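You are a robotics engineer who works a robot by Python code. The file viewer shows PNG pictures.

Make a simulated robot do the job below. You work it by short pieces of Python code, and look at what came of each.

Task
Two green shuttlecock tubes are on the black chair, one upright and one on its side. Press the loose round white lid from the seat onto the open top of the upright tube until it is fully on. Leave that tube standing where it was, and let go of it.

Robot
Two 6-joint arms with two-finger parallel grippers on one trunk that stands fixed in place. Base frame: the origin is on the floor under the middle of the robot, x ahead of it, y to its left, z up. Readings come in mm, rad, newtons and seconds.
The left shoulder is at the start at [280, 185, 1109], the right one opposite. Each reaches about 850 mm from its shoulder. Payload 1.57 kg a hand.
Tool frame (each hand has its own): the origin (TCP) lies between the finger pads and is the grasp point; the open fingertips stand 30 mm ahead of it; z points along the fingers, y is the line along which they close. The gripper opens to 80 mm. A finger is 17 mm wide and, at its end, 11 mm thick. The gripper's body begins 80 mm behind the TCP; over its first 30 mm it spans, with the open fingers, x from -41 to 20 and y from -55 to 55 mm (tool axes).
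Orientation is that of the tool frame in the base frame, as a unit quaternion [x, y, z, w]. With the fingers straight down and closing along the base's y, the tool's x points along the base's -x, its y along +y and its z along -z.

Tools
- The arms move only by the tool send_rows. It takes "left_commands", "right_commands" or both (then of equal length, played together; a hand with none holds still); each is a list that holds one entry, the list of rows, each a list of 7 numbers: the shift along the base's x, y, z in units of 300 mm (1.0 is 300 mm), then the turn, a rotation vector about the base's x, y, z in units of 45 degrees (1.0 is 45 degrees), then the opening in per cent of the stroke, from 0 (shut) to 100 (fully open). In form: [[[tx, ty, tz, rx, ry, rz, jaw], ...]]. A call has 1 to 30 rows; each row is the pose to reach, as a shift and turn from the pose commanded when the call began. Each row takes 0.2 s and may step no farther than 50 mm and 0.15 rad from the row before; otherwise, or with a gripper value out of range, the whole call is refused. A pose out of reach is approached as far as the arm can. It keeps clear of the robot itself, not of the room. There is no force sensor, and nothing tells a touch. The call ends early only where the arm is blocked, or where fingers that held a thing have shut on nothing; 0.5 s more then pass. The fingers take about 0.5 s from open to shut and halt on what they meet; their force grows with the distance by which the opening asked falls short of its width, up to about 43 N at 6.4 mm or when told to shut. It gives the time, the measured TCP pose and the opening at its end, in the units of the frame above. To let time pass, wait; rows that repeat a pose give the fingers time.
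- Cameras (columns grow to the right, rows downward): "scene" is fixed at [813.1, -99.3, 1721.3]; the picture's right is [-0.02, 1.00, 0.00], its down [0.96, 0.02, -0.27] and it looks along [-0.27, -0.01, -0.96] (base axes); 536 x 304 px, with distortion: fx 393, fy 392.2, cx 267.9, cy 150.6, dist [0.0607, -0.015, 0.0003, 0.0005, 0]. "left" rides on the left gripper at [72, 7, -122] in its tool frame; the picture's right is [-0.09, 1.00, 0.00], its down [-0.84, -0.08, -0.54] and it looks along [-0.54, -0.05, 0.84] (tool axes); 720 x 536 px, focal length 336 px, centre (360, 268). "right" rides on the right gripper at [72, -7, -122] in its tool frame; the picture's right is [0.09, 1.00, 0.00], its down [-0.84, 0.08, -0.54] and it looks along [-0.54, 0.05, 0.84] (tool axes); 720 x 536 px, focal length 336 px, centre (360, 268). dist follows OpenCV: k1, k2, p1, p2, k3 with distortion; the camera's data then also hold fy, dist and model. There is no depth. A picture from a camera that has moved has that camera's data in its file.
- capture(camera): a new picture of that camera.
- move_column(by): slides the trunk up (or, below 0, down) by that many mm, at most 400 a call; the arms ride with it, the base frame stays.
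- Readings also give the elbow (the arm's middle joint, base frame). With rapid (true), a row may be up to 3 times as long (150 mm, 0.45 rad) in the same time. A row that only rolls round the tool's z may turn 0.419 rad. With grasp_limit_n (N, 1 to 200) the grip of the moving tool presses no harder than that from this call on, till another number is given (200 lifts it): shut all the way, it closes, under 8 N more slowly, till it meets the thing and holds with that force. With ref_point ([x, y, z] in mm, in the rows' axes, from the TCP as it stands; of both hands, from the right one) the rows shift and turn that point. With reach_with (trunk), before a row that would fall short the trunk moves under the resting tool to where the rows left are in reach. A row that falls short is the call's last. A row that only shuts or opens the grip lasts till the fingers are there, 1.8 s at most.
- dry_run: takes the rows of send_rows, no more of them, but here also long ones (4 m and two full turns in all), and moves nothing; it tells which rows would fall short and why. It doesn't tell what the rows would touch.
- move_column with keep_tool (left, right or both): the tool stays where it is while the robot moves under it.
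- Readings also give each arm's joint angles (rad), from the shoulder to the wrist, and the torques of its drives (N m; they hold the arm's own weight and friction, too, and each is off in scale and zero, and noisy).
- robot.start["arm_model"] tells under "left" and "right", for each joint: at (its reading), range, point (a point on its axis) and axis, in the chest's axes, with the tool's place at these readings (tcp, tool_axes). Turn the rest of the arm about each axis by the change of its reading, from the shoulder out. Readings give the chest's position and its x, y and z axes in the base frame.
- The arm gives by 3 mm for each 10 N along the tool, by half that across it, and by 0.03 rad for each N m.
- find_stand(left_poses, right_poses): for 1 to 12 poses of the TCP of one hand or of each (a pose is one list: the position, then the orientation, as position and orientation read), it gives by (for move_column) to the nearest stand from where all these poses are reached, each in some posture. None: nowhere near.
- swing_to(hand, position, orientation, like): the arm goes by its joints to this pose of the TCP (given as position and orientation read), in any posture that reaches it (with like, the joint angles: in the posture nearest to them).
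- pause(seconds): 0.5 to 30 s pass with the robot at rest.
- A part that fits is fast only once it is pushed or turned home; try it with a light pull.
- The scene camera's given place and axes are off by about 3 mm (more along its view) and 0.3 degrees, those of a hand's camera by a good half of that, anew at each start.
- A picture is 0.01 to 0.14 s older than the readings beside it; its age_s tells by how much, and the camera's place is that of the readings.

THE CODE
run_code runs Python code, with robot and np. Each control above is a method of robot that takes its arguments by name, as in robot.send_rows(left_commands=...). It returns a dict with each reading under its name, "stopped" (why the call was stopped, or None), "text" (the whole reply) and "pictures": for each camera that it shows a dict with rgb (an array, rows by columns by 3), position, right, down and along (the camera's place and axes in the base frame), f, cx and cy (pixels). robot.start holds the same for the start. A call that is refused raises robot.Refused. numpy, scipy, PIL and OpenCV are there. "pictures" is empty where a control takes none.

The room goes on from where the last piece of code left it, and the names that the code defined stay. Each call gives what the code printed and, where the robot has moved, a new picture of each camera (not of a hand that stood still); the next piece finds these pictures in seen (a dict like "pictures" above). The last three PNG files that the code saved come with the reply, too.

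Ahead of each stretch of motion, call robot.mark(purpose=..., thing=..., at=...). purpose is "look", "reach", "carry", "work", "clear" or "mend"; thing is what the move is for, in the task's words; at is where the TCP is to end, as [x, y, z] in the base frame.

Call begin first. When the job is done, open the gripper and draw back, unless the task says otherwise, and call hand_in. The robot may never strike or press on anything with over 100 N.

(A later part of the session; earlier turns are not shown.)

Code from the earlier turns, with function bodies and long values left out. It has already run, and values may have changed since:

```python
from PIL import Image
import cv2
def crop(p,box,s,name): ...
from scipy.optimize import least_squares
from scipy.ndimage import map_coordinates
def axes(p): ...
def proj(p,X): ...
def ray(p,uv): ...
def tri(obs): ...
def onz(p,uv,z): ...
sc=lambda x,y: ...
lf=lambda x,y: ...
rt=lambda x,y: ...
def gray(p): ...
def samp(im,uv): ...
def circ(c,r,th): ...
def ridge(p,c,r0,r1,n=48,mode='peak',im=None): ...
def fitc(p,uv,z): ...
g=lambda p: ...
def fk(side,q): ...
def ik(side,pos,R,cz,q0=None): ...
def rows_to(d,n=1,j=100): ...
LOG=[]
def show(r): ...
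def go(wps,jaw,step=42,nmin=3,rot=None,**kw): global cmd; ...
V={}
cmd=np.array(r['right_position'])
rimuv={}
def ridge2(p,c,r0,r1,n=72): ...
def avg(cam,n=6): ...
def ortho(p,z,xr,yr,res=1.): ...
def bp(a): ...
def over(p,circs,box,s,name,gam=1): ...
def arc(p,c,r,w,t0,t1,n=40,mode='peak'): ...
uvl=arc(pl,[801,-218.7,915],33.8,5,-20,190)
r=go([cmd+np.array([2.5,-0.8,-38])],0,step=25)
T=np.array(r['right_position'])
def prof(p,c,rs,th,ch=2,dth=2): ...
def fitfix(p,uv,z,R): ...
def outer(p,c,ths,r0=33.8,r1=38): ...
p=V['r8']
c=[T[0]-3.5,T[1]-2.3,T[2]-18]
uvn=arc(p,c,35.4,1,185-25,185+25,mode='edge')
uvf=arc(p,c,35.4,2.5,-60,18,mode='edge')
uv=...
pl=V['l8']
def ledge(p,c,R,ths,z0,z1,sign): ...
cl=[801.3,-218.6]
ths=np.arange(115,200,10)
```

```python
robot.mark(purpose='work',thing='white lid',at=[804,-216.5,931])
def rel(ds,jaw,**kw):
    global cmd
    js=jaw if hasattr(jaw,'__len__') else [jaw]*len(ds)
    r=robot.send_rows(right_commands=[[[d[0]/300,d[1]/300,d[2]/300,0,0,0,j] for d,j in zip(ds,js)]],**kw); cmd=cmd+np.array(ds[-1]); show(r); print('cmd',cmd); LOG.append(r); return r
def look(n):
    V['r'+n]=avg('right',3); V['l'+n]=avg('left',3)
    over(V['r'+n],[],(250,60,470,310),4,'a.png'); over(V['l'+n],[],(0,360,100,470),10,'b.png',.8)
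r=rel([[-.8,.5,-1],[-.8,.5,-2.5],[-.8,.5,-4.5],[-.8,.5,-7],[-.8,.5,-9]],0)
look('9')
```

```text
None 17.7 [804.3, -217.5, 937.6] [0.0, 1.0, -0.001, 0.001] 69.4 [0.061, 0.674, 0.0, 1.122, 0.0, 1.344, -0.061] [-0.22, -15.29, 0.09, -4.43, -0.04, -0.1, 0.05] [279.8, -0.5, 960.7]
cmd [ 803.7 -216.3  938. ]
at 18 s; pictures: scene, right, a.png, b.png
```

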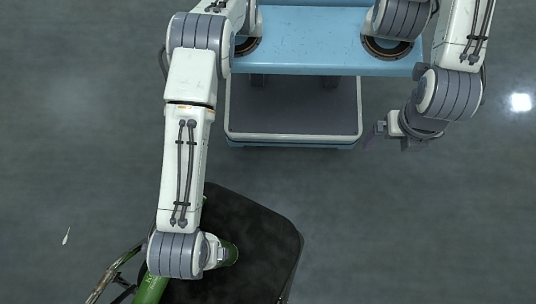

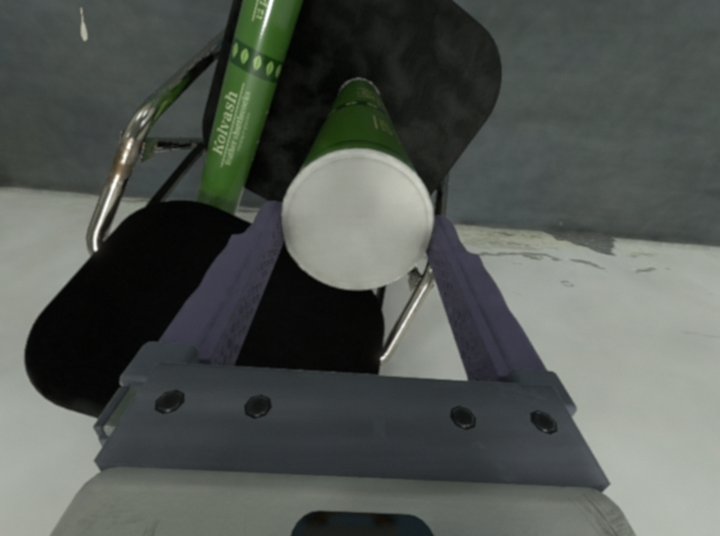

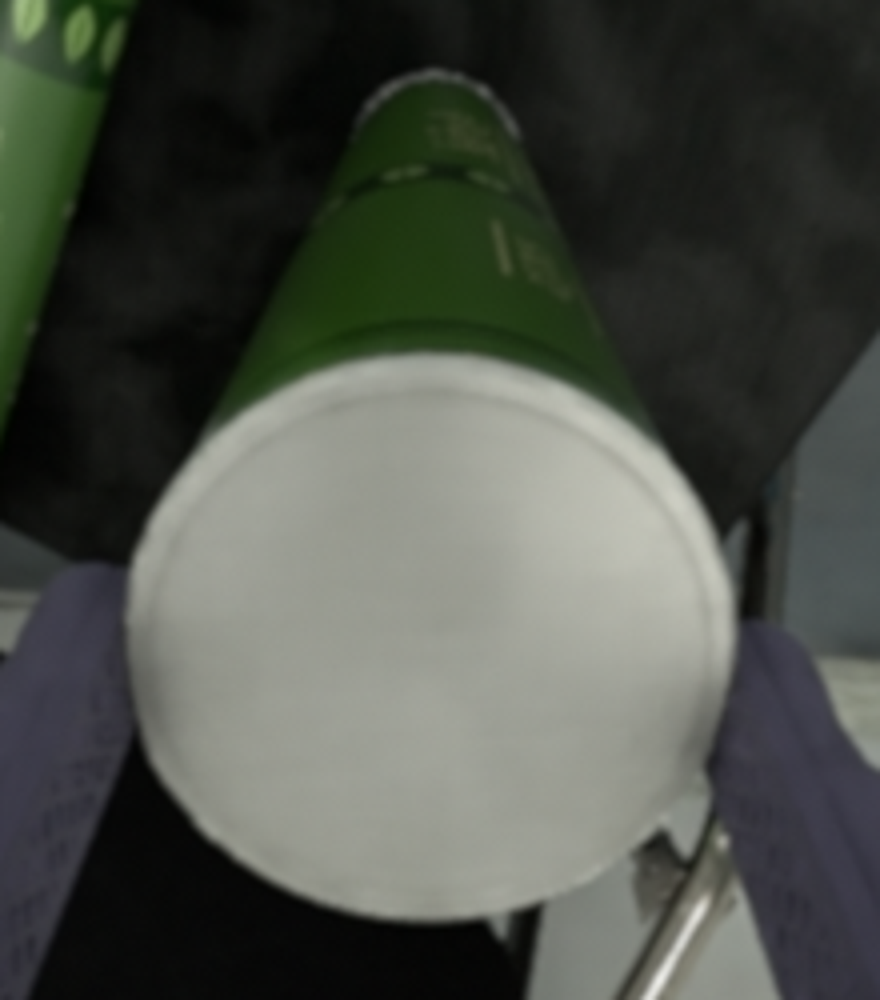

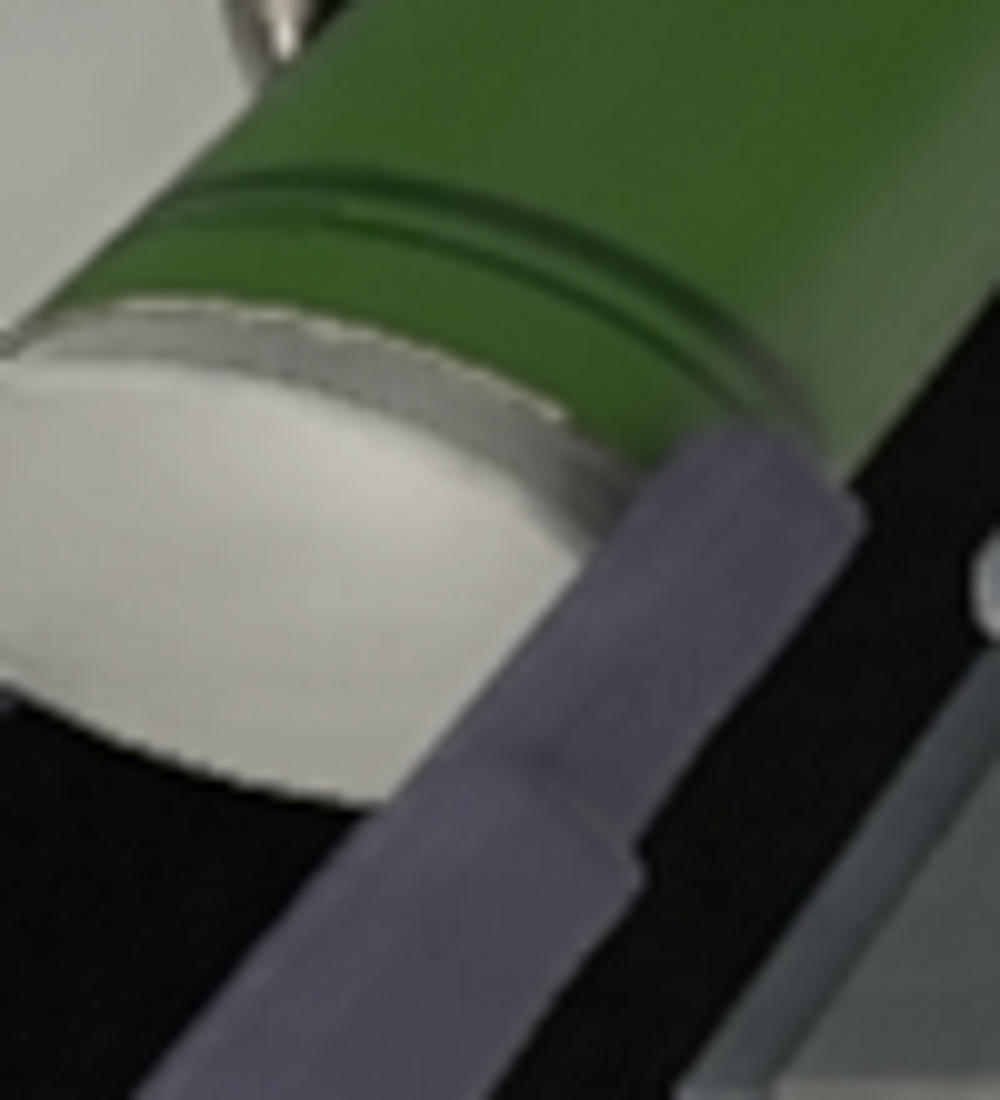

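```python
robot.mark(purpose='work',thing='white lid',at=[804,-216.5,932])
r=rel([[0,0,-2.5],[0,0,-5],[0,0,-7.5],[0,0,-10],[0,0,-12]],0)
look('10')
```

```text
None 19.0 [805.0, -217.5, 934.3] [0.0, 1.0, 0.0, 0.002] 69.4 [0.061, 0.677, 0.0, 1.136, 0.002, 1.326, -0.061] [-0.16, -6.94, 0.17, -0.72, 0.0, -0.24, 0.03] [279.4, -0.4, 961.0]
cmd [ 803.7 -216.3  926. ]
at 19 s; pictures: scene, right, a.png, b.png
```

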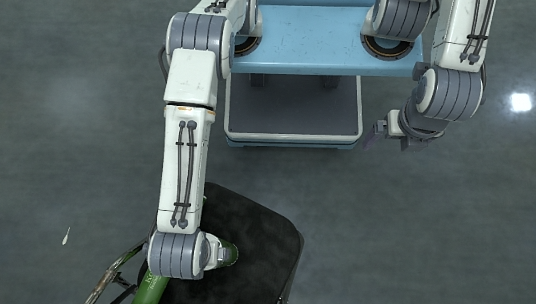

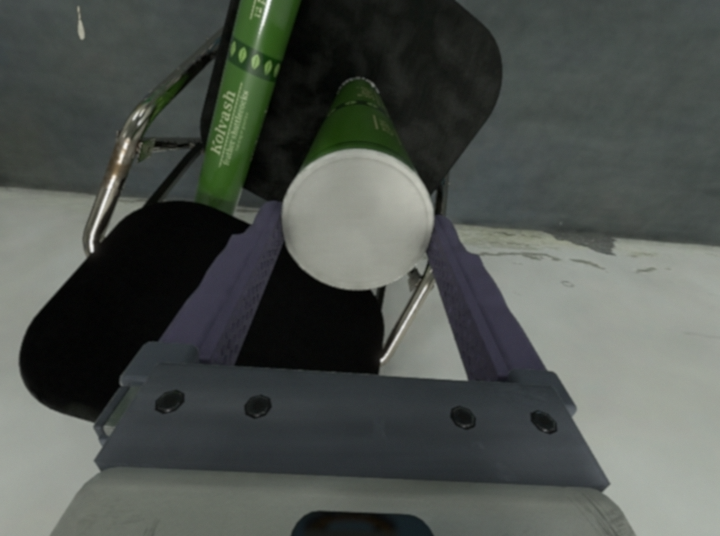

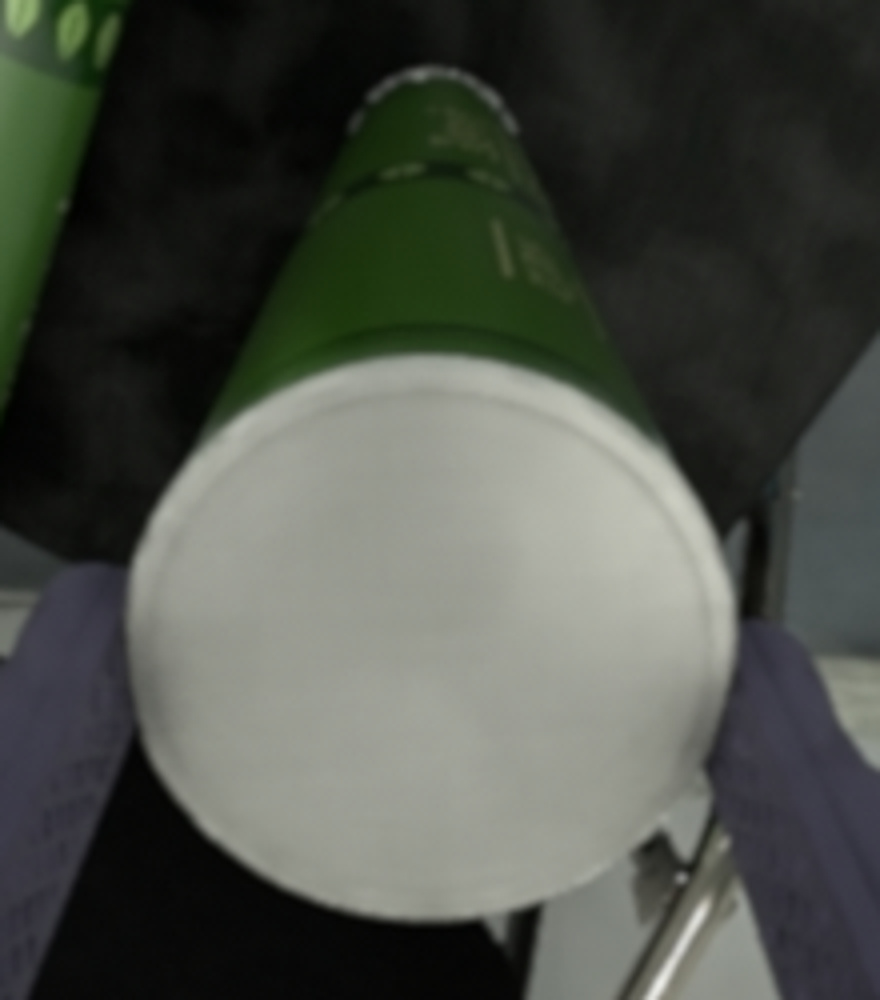

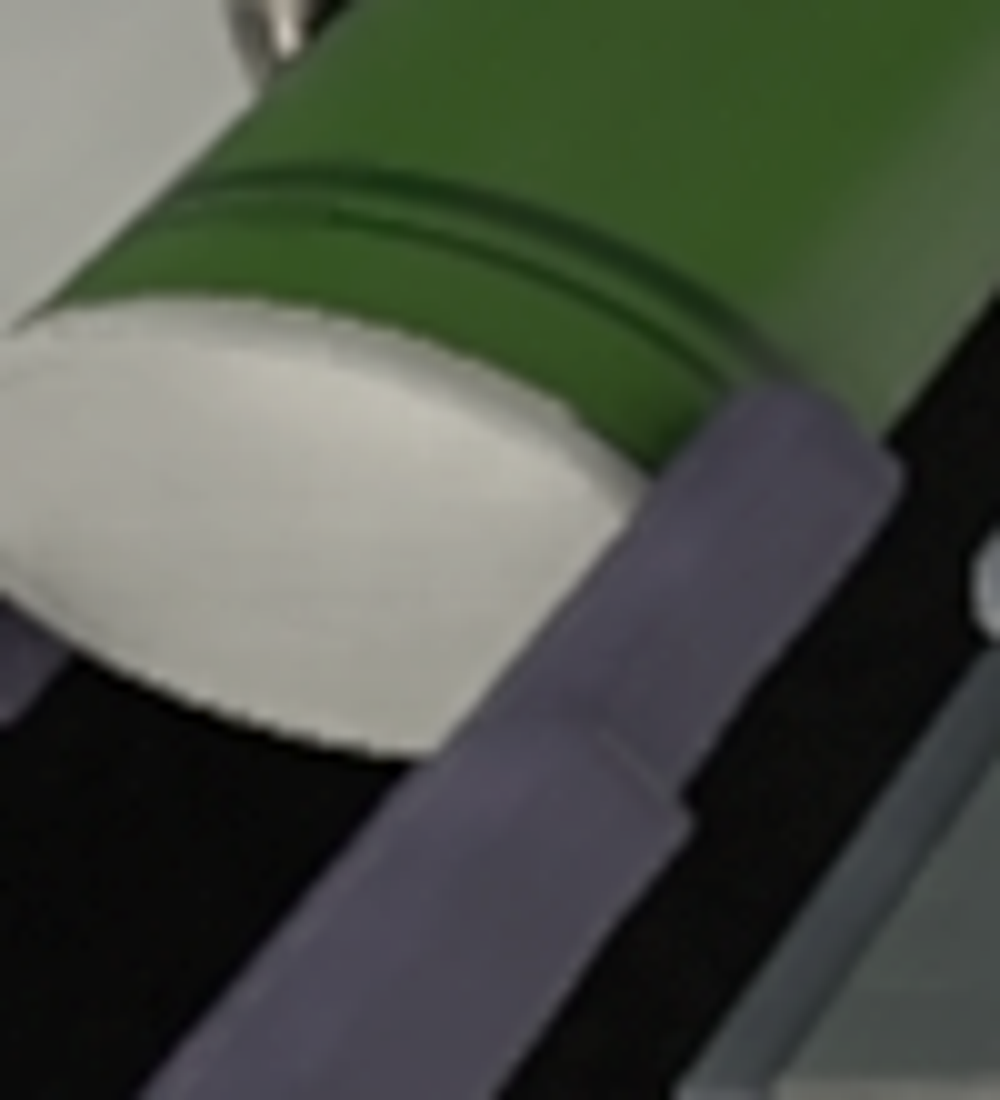

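```python
def unroll(p,R=35.,zs=np.arange(940,890,-.1),ths=np.arange(100,215,.5)):
    X=np.array([circ([cl[0],cl[1],z],R,np.radians(ths)) for z in zs]).reshape(-1,3); uv=proj(V['l8'],X)
    return np.stack([map_coordinates(p['rgb'][:,:,c].astype(float),[uv[:,1]-.5,uv[:,0]-.5],order=3).reshape(len(zs),len(ths)) for c in range(3)],-1).clip(0,255)
def cmp(ks):
    U=[unroll(V[k]) for k in ks]
    Image.fromarray(np.hstack(U).astype(np.uint8)).resize((300*len(ks),800)).save('a.png')
    zs=np.arange(940,890,-.1)
    print('z  ',zs[100:290:5])
    for k,u in zip(ks,U): print(k,u[100:290:5,50:110,2].mean(1).round().astype(int))
cmp(['l7','l8','l9','l10'])
```

```text
z   [930.  929.5 929.  928.5 928.  927.5 927.  926.5 926.  925.5 925.  924.5 924.  923.5 923.  922.5 922.  921.5 921.  920.5 920.  919.5 919.  918.5 918.  917.5
 917.  916.5 916.  915.5 915.  914.5 914.  913.5 913.  912.5 912.  911.5]
l7 [ 26  25  25  24  24  23  23  22  22  22  21  21  20  19  19  18  17  17  16  15  15  15  14  10   7  14  38  73 106 120 105  74  43  26  22  22  23  23]
l8 [120 107  97  96 101 103 102 100  99  98  97  96  95  94  94  94  94  93  94  93  85  65  38  14   1   8  33  67  99 113 101  70  41  26  22  23  24  23]
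l9 [152 153 154 156 157 158 158 159 159 160 161 161 159 154 148 140 126 106  90  86  90  92  90  88  87  87  86  86  90  94  85  61  36  24  21  22  23  23]
l10 [141 141 142 143 144 144 145 146 147 148 150 151 152 154 155 157 158 159 160 161 161 159 153 144 137 129 121 113 106 103  99  86  61  37  24  21  22  22]
at 19 s; pictures: a.png
```

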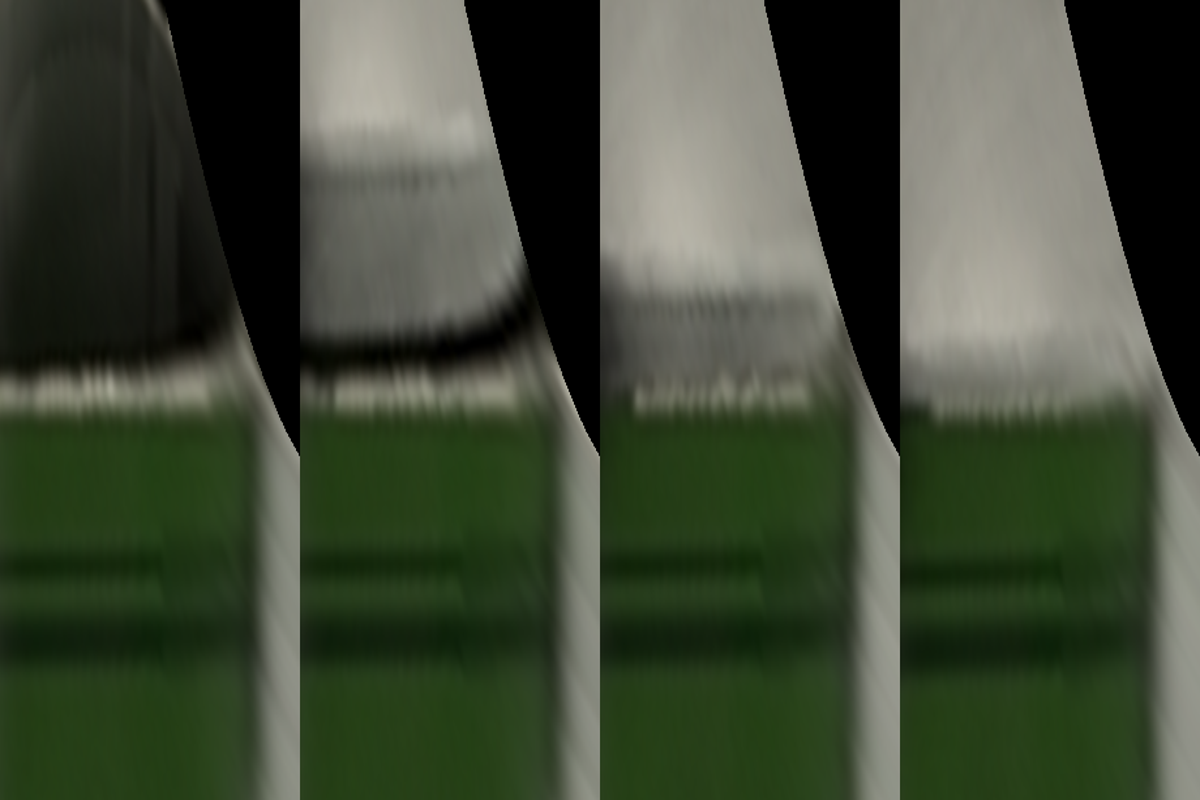

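```python
robot.mark(purpose='work',thing='white lid',at=[804,-217,931])
r=rel([[0,0,-2.5],[0,0,-5],[0,0,-7]],0)
look('11'); cmp(['l8','l9','l10','l11'])
```

```text
None 19.8 [804.1, -216.7, 933.6] [0.001, 1.0, 0.0, 0.005] 69.5 [0.061, 0.674, 0.0, 1.145, 0.0, 1.312, -0.061] [-0.22, -0.61, -0.19, 2.8, 0.09, -0.21, 0.08] [279.0, 1.4, 959.5]
cmd [ 803.7 -216.3  919. ]
z   [930.  929.5 929.  928.5 928.  927.5 927.  926.5 926.  925.5 925.  924.5 924.  923.5 923.  922.5 922.  921.5 921.  920.5 920.  919.5 919.  918.5 918.  917.5
 917.  916.5 916.  915.5 915.  914.5 914.  913.5 913.  912.5 912.  911.5]
l8 [120 107  97  96 101 103 102 100  99  98  97  96  95  94  94  94  94  93  94  93  85  65  38  14   1   8  33  67  99 113 101  70  41  26  22  23  24  23]
l9 [152 153 154 156 157 158 158 159 159 160 161 161 159 154 148 140 126 106  90  86  90  92  90  88  87  87  86  86  90  94  85  61  36  24  21  22  23  23]
l10 [141 141 142 143 144 144 145 146 147 148 150 151 152 154 155 157 158 159 160 161 161 159 153 144 137 129 121 113 106 103  99  86  61  37  24  21  22  22]
l11 [139 140 141 141 142 143 143 144 145 146 148 149 150 151 153 154 154 155 157 158 158 154 147 139 133 125 116 107 102 100  94  74  48  29  22  21  23  23]
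at 20 s; pictures: scene, b.png, a.png
```

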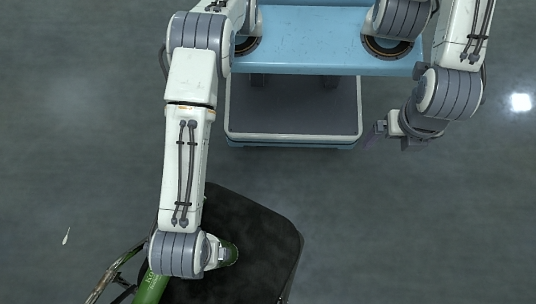

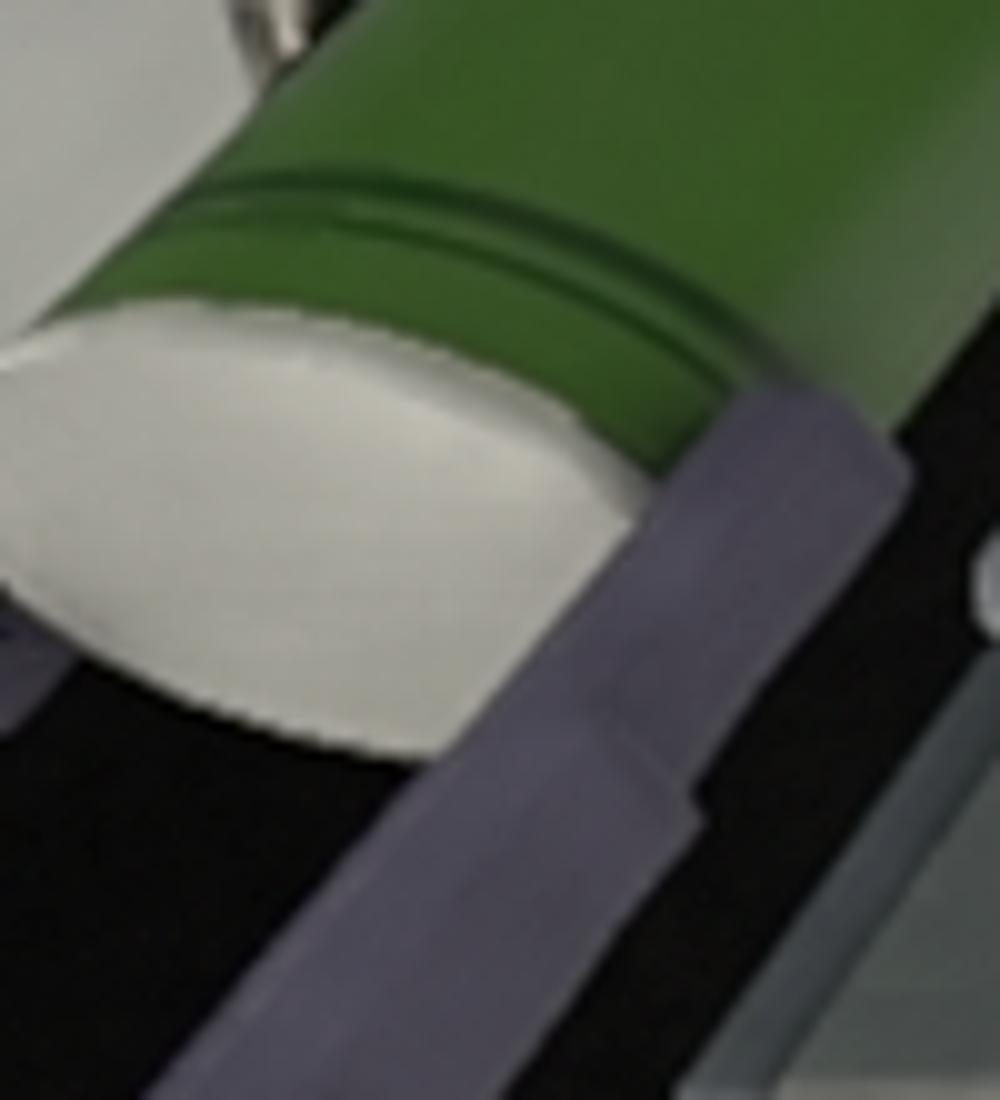

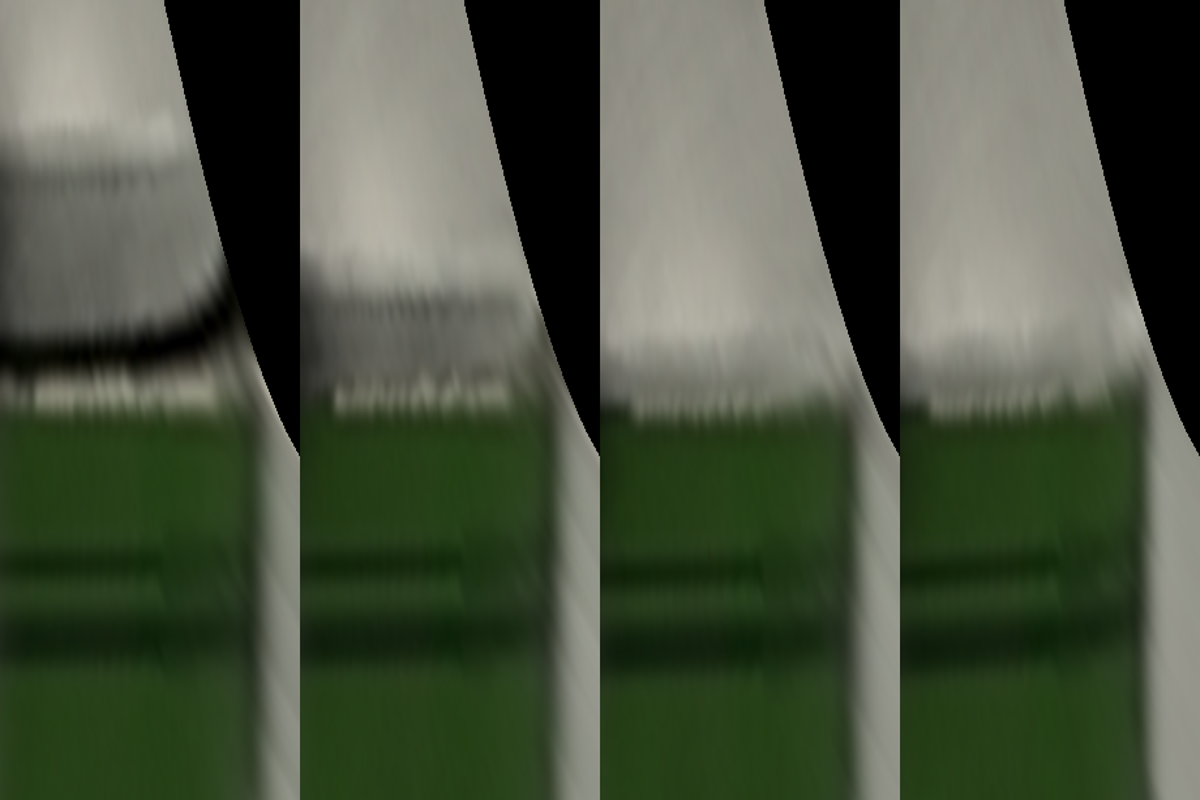

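```python
robot.mark(purpose='work',thing='white lid',at=[804,-217,931])
r=rel([[0.3,0,-3],[0.6,0,-6],[0.9,0,-9]],0,grasp_limit_n=32)
look('12'); cmp(['l9','l10','l11','l12'])
```

```text
None 21.0 [805.8, -216.8, 925.8] [0.001, 1.0, 0.0, 0.006] 69.5 [0.061, 0.679, 0.0, 1.162, 0.0, 1.29, -0.061] [0.37, 1.17, 0.18, 3.05, 0.16, -0.23, 0.0] [279.0, 1.4, 959.3]
cmd [ 804.6 -216.3  910. ]
z   [930.  929.5 929.  928.5 928.  927.5 927.  926.5 926.  925.5 925.  924.5 924.  923.5 923.  922.5 922.  921.5 921.  920.5 920.  919.5 919.  918.5 918.  917.5
 917.  916.5 916.  915.5 915.  914.5 914.  913.5 913.  912.5 912.  911.5]
l9 [152 153 154 156 157 158 158 159 159 160 161 161 159 154 148 140 126 106  90  86  90  92  90  88  87  87  86  86  90  94  85  61  36  24  21  22  23  23]
l10 [141 141 142 143 144 144 145 146 147 148 150 151 152 154 155 157 158 159 160 161 161 159 153 144 137 129 121 113 106 103  99  86  61  37  24  21  22  22]
l11 [139 140 141 141 142 143 143 144 145 146 148 149 150 151 153 154 154 155 157 158 158 154 147 139 133 125 116 107 102 100  94  74  48  29  22  21  23  23]
l12 [139 139 140 141 141 142 143 144 145 146 147 148 150 151 152 153 154 155 156 157 157 153 147 141 134 126 117 109 105 103  90  65  40  26  22  22  23  23]
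at 21 s; pictures: scene, right, b.png, a.png
```

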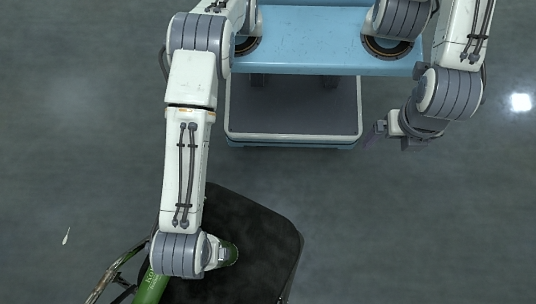

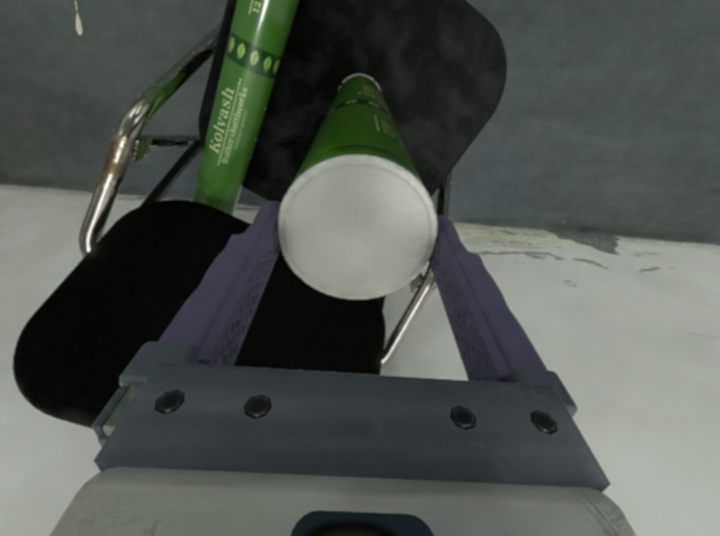

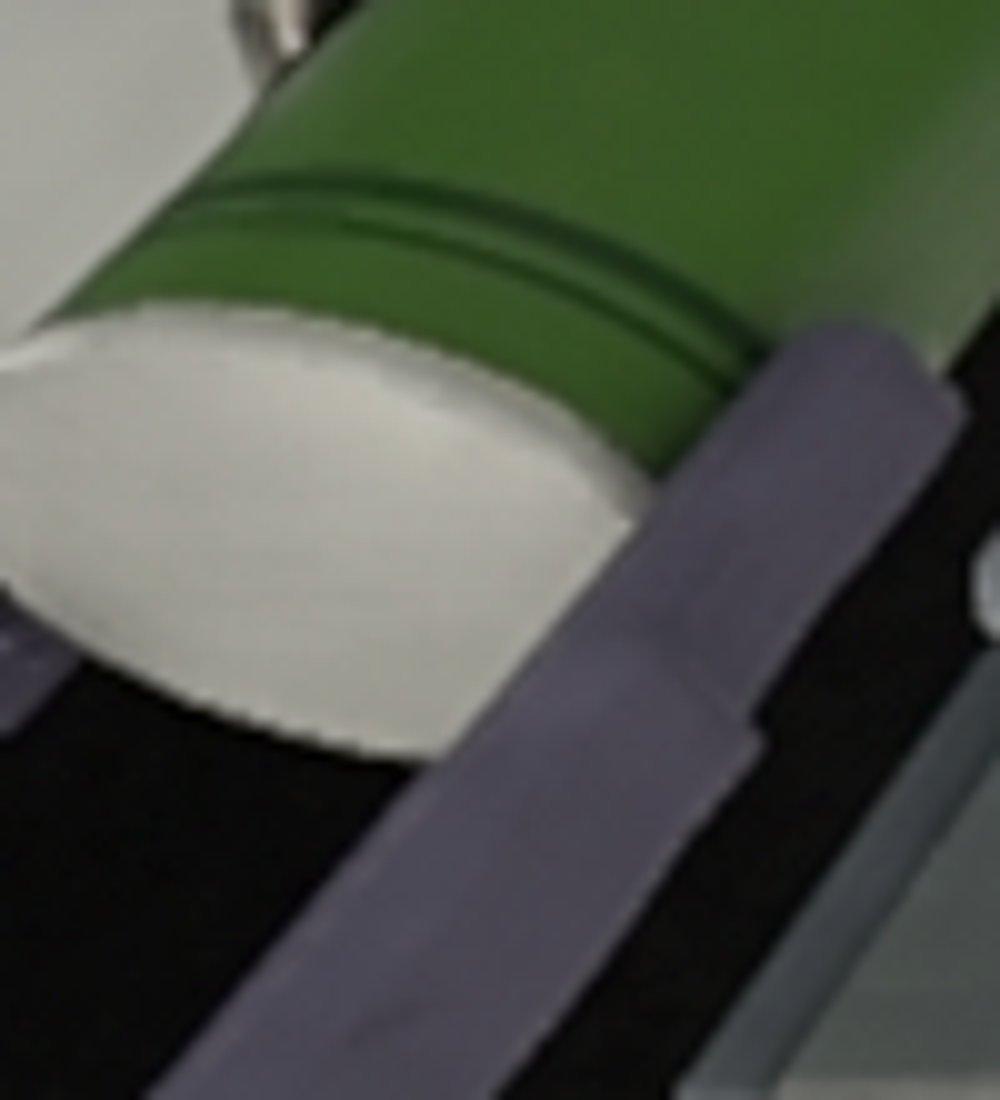

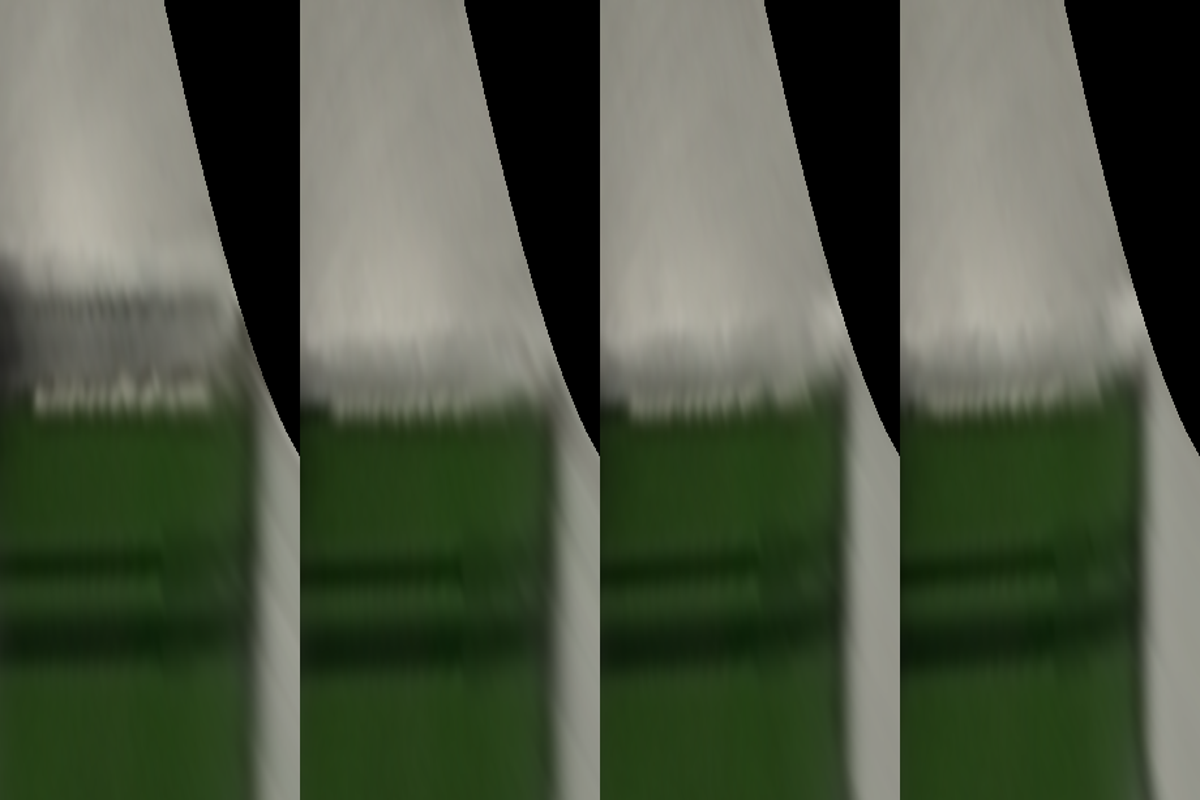

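```python
robot.mark(purpose='work',thing='white lid',at=[802,-216.7,947])
r=rel([[-.3,0,7],[-.6,0,13],[-.9,0,16.5],[-.9,0,16.5],[-1.2,0,26],[-2,0,40],[-2.8,0,46],[-2.8,0,46],[-2.8,0,40]],[0,0,0,100,100,100,100,45,45])
look('13'); over(V['r13'],[],(250,60,470,310),4,'c.png'); cmp(['l9','l10','l12','l13'])
```

```text
None 25.1 [801.3, -217.7, 949.2] [0.0, 1.0, -0.001, 0.0] 35.4 [0.061, 0.661, 0.0, 1.107, 0.0, 1.374, -0.061] [0.1, -15.99, 0.05, -5.21, 0.0, -0.06, 0.01] [279.3, 0.3, 959.6]
cmd [ 801.8 -216.3  950. ]
z   [930.  929.5 929.  928.5 928.  927.5 927.  926.5 926.  925.5 925.  924.5 924.  923.5 923.  922.5 922.  921.5 921.  920.5 920.  919.5 919.  918.5 918.  917.5
 917.  916.5 916.  915.5 915.  914.5 914.  913.5 913.  912.5 912.  911.5]
l9 [152 153 154 156 157 158 158 159 159 160 161 161 159 154 148 140 126 106  90  86  90  92  90  88  87  87  86  86  90  94  85  61  36  24  21  22  23  23]
l10 [141 141 142 143 144 144 145 146 147 148 150 151 152 154 155 157 158 159 160 161 161 159 153 144 137 129 121 113 106 103  99  86  61  37  24  21  22  22]
l12 [139 139 140 141 141 142 143 144 145 146 147 148 150 151 152 153 154 155 156 157 157 153 147 141 134 126 117 109 105 103  90  65  40  26  22  22  23  23]
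l13 [135 136 137 137 138 139 140 141 143 145 146 147 148 150 151 152 153 154 155 157 158 157 152 146 139 130 120 112 108 106  96  71  44  28  23  23  24  24]
at 25 s; pictures: scene, right, b.png, c.png, a.png
```

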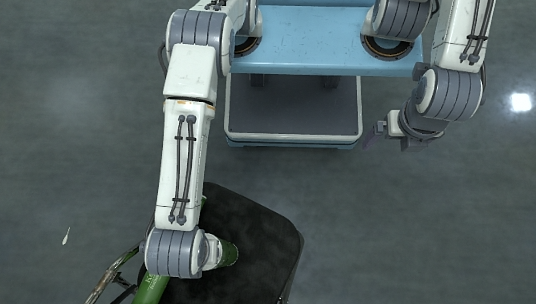

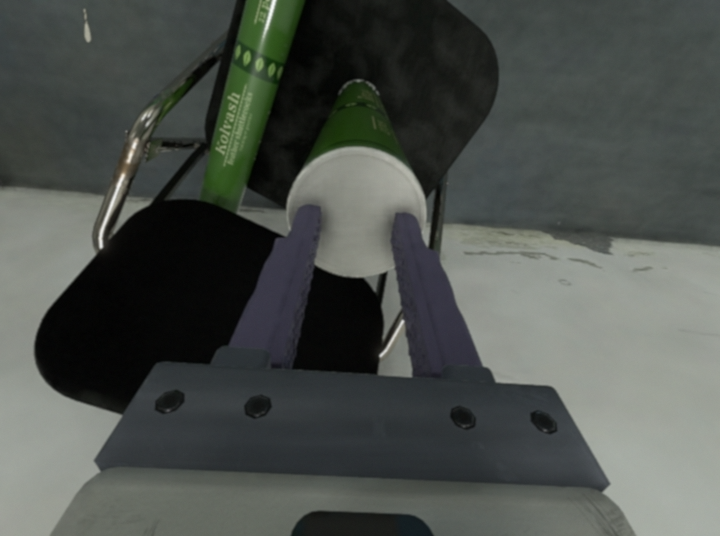

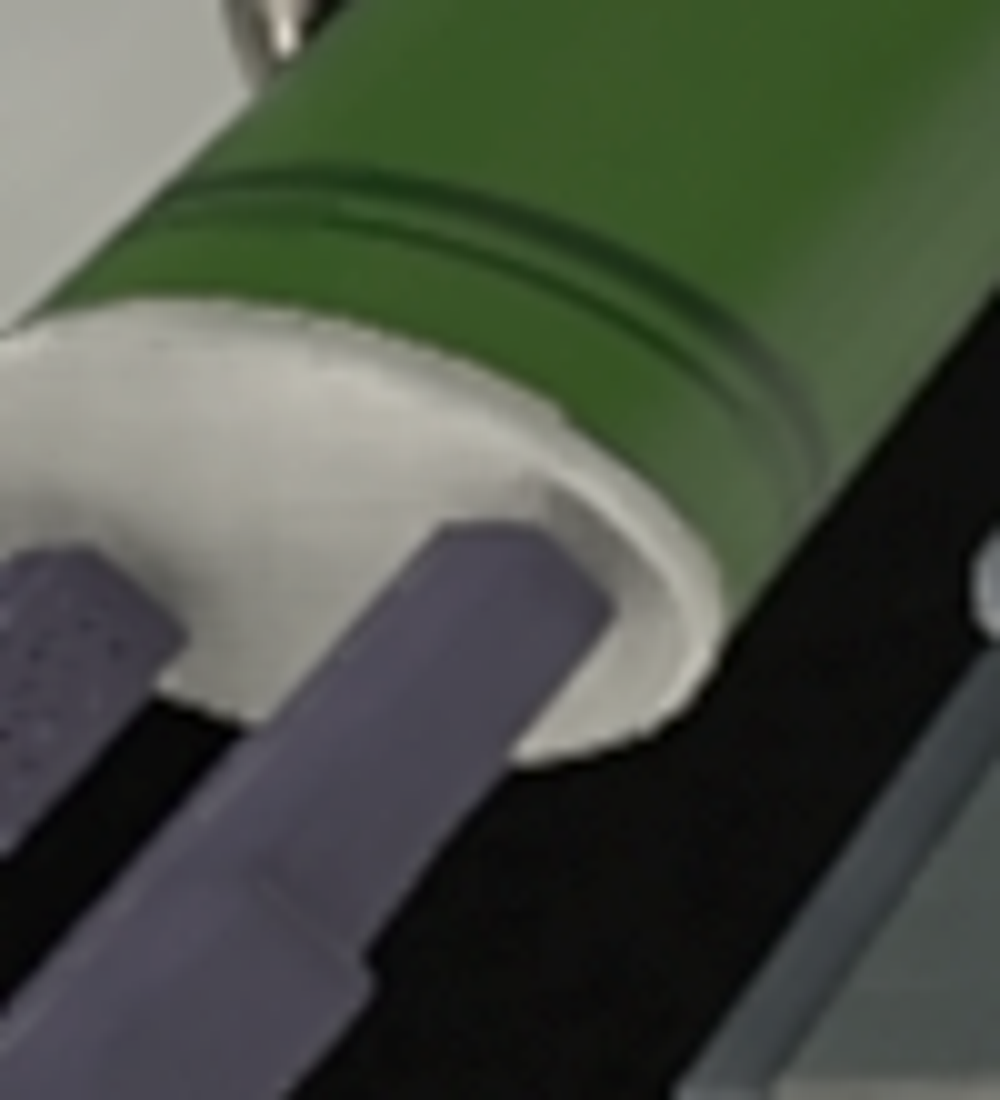

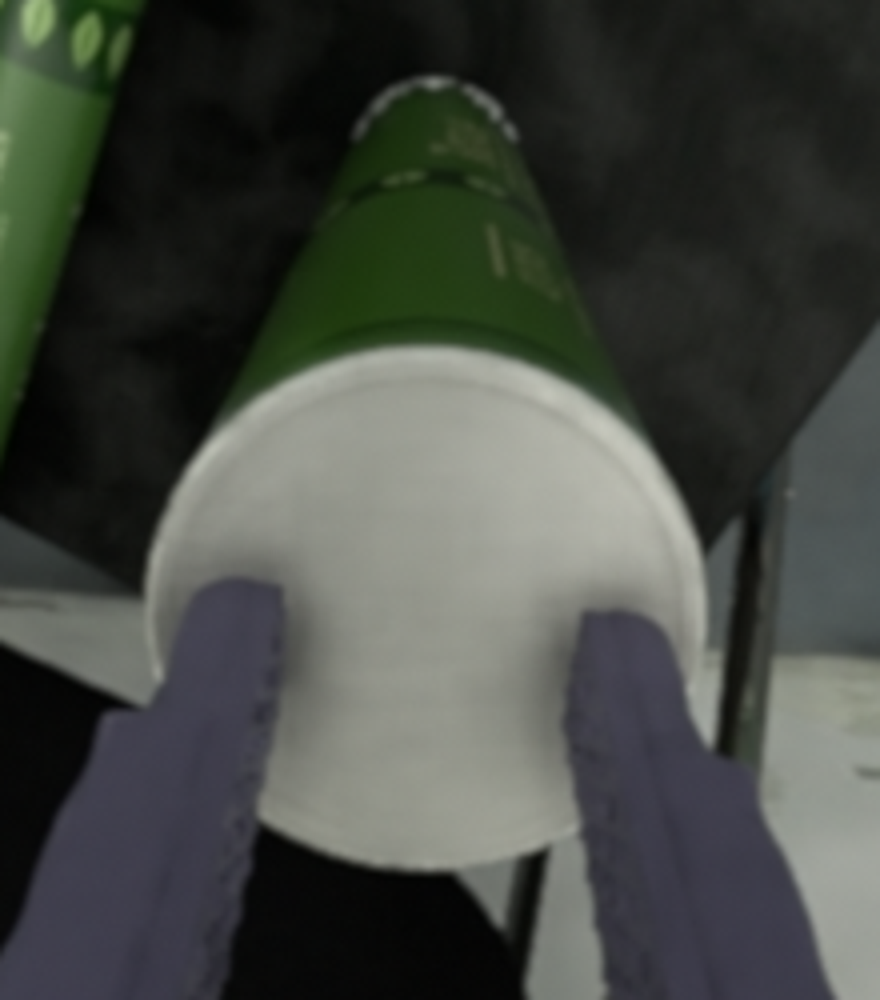

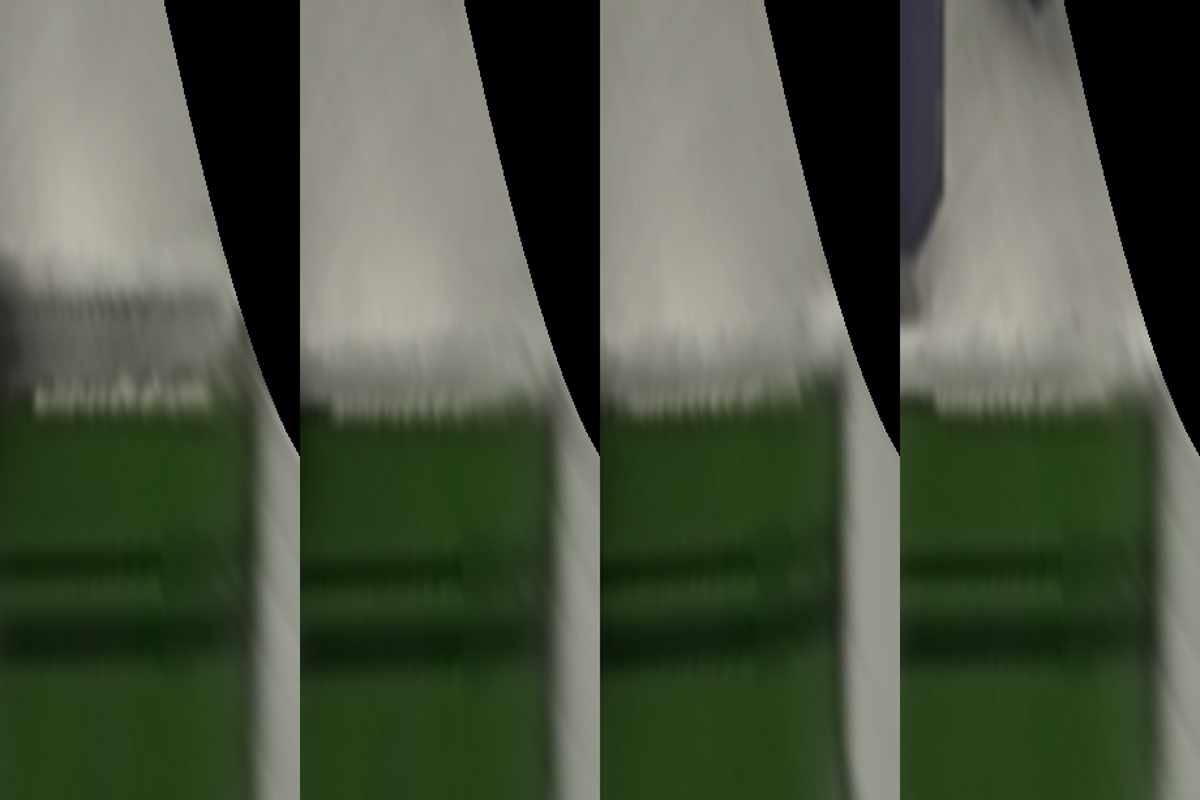

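```python
robot.mark(purpose='work',thing='white lid',at=[802,-216.7,946])
r=rel([[0,0.3,-3],[0,0.3,-7],[0.2,0.3,-13],[0.4,0.3,-19],[0.6,0.3,-25]],45)
look('14'); over(V['r14'],[],(250,60,470,310),4,'c.png'); cmp(['l10','l12','l13','l14'])
```

```text
None 26.6 [802.6, -217.4, 949.3] [0.001, 1.0, -0.001, 0.009] 35.4 [0.061, 0.66, 0.0, 1.122, 0.0, 1.344, -0.061] [-0.79, 10.56, 0.0, 7.73, 0.07, -0.5, 0.09] [280.0, 0.6, 960.5]
cmd [ 802.4 -216.   925. ]
z   [930.  929.5 929.  928.5 928.  927.5 927.  926.5 926.  925.5 925.  924.5 924.  923.5 923.  922.5 922.  921.5 921.  920.5 920.  919.5 919.  918.5 918.  917.5
 917.  916.5 916.  915.5 915.  914.5 914.  913.5 913.  912.5 912.  911.5]
l10 [141 141 142 143 144 144 145 146 147 148 150 151 152 154 155 157 158 159 160 161 161 159 153 144 137 129 121 113 106 103  99  86  61  37  24  21  22  22]
l12 [139 139 140 141 141 142 143 144 145 146 147 148 150 151 152 153 154 155 156 157 157 153 147 141 134 126 117 109 105 103  90  65  40  26  22  22  23  23]
l13 [135 136 137 137 138 139 140 141 143 145 146 147 148 150 151 152 153 154 155 157 158 157 152 146 139 130 120 112 108 106  96  71  44  28  23  23  24  24]
l14 [140 141 141 142 143 144 145 146 147 149 150 152 153 154 154 155 157 158 159 158 154 149 143 134 125 116 110 106  96  74  49  32  25  25  26  26  26  26]
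at 27 s; pictures: scene, b.png, c.png, a.png
```

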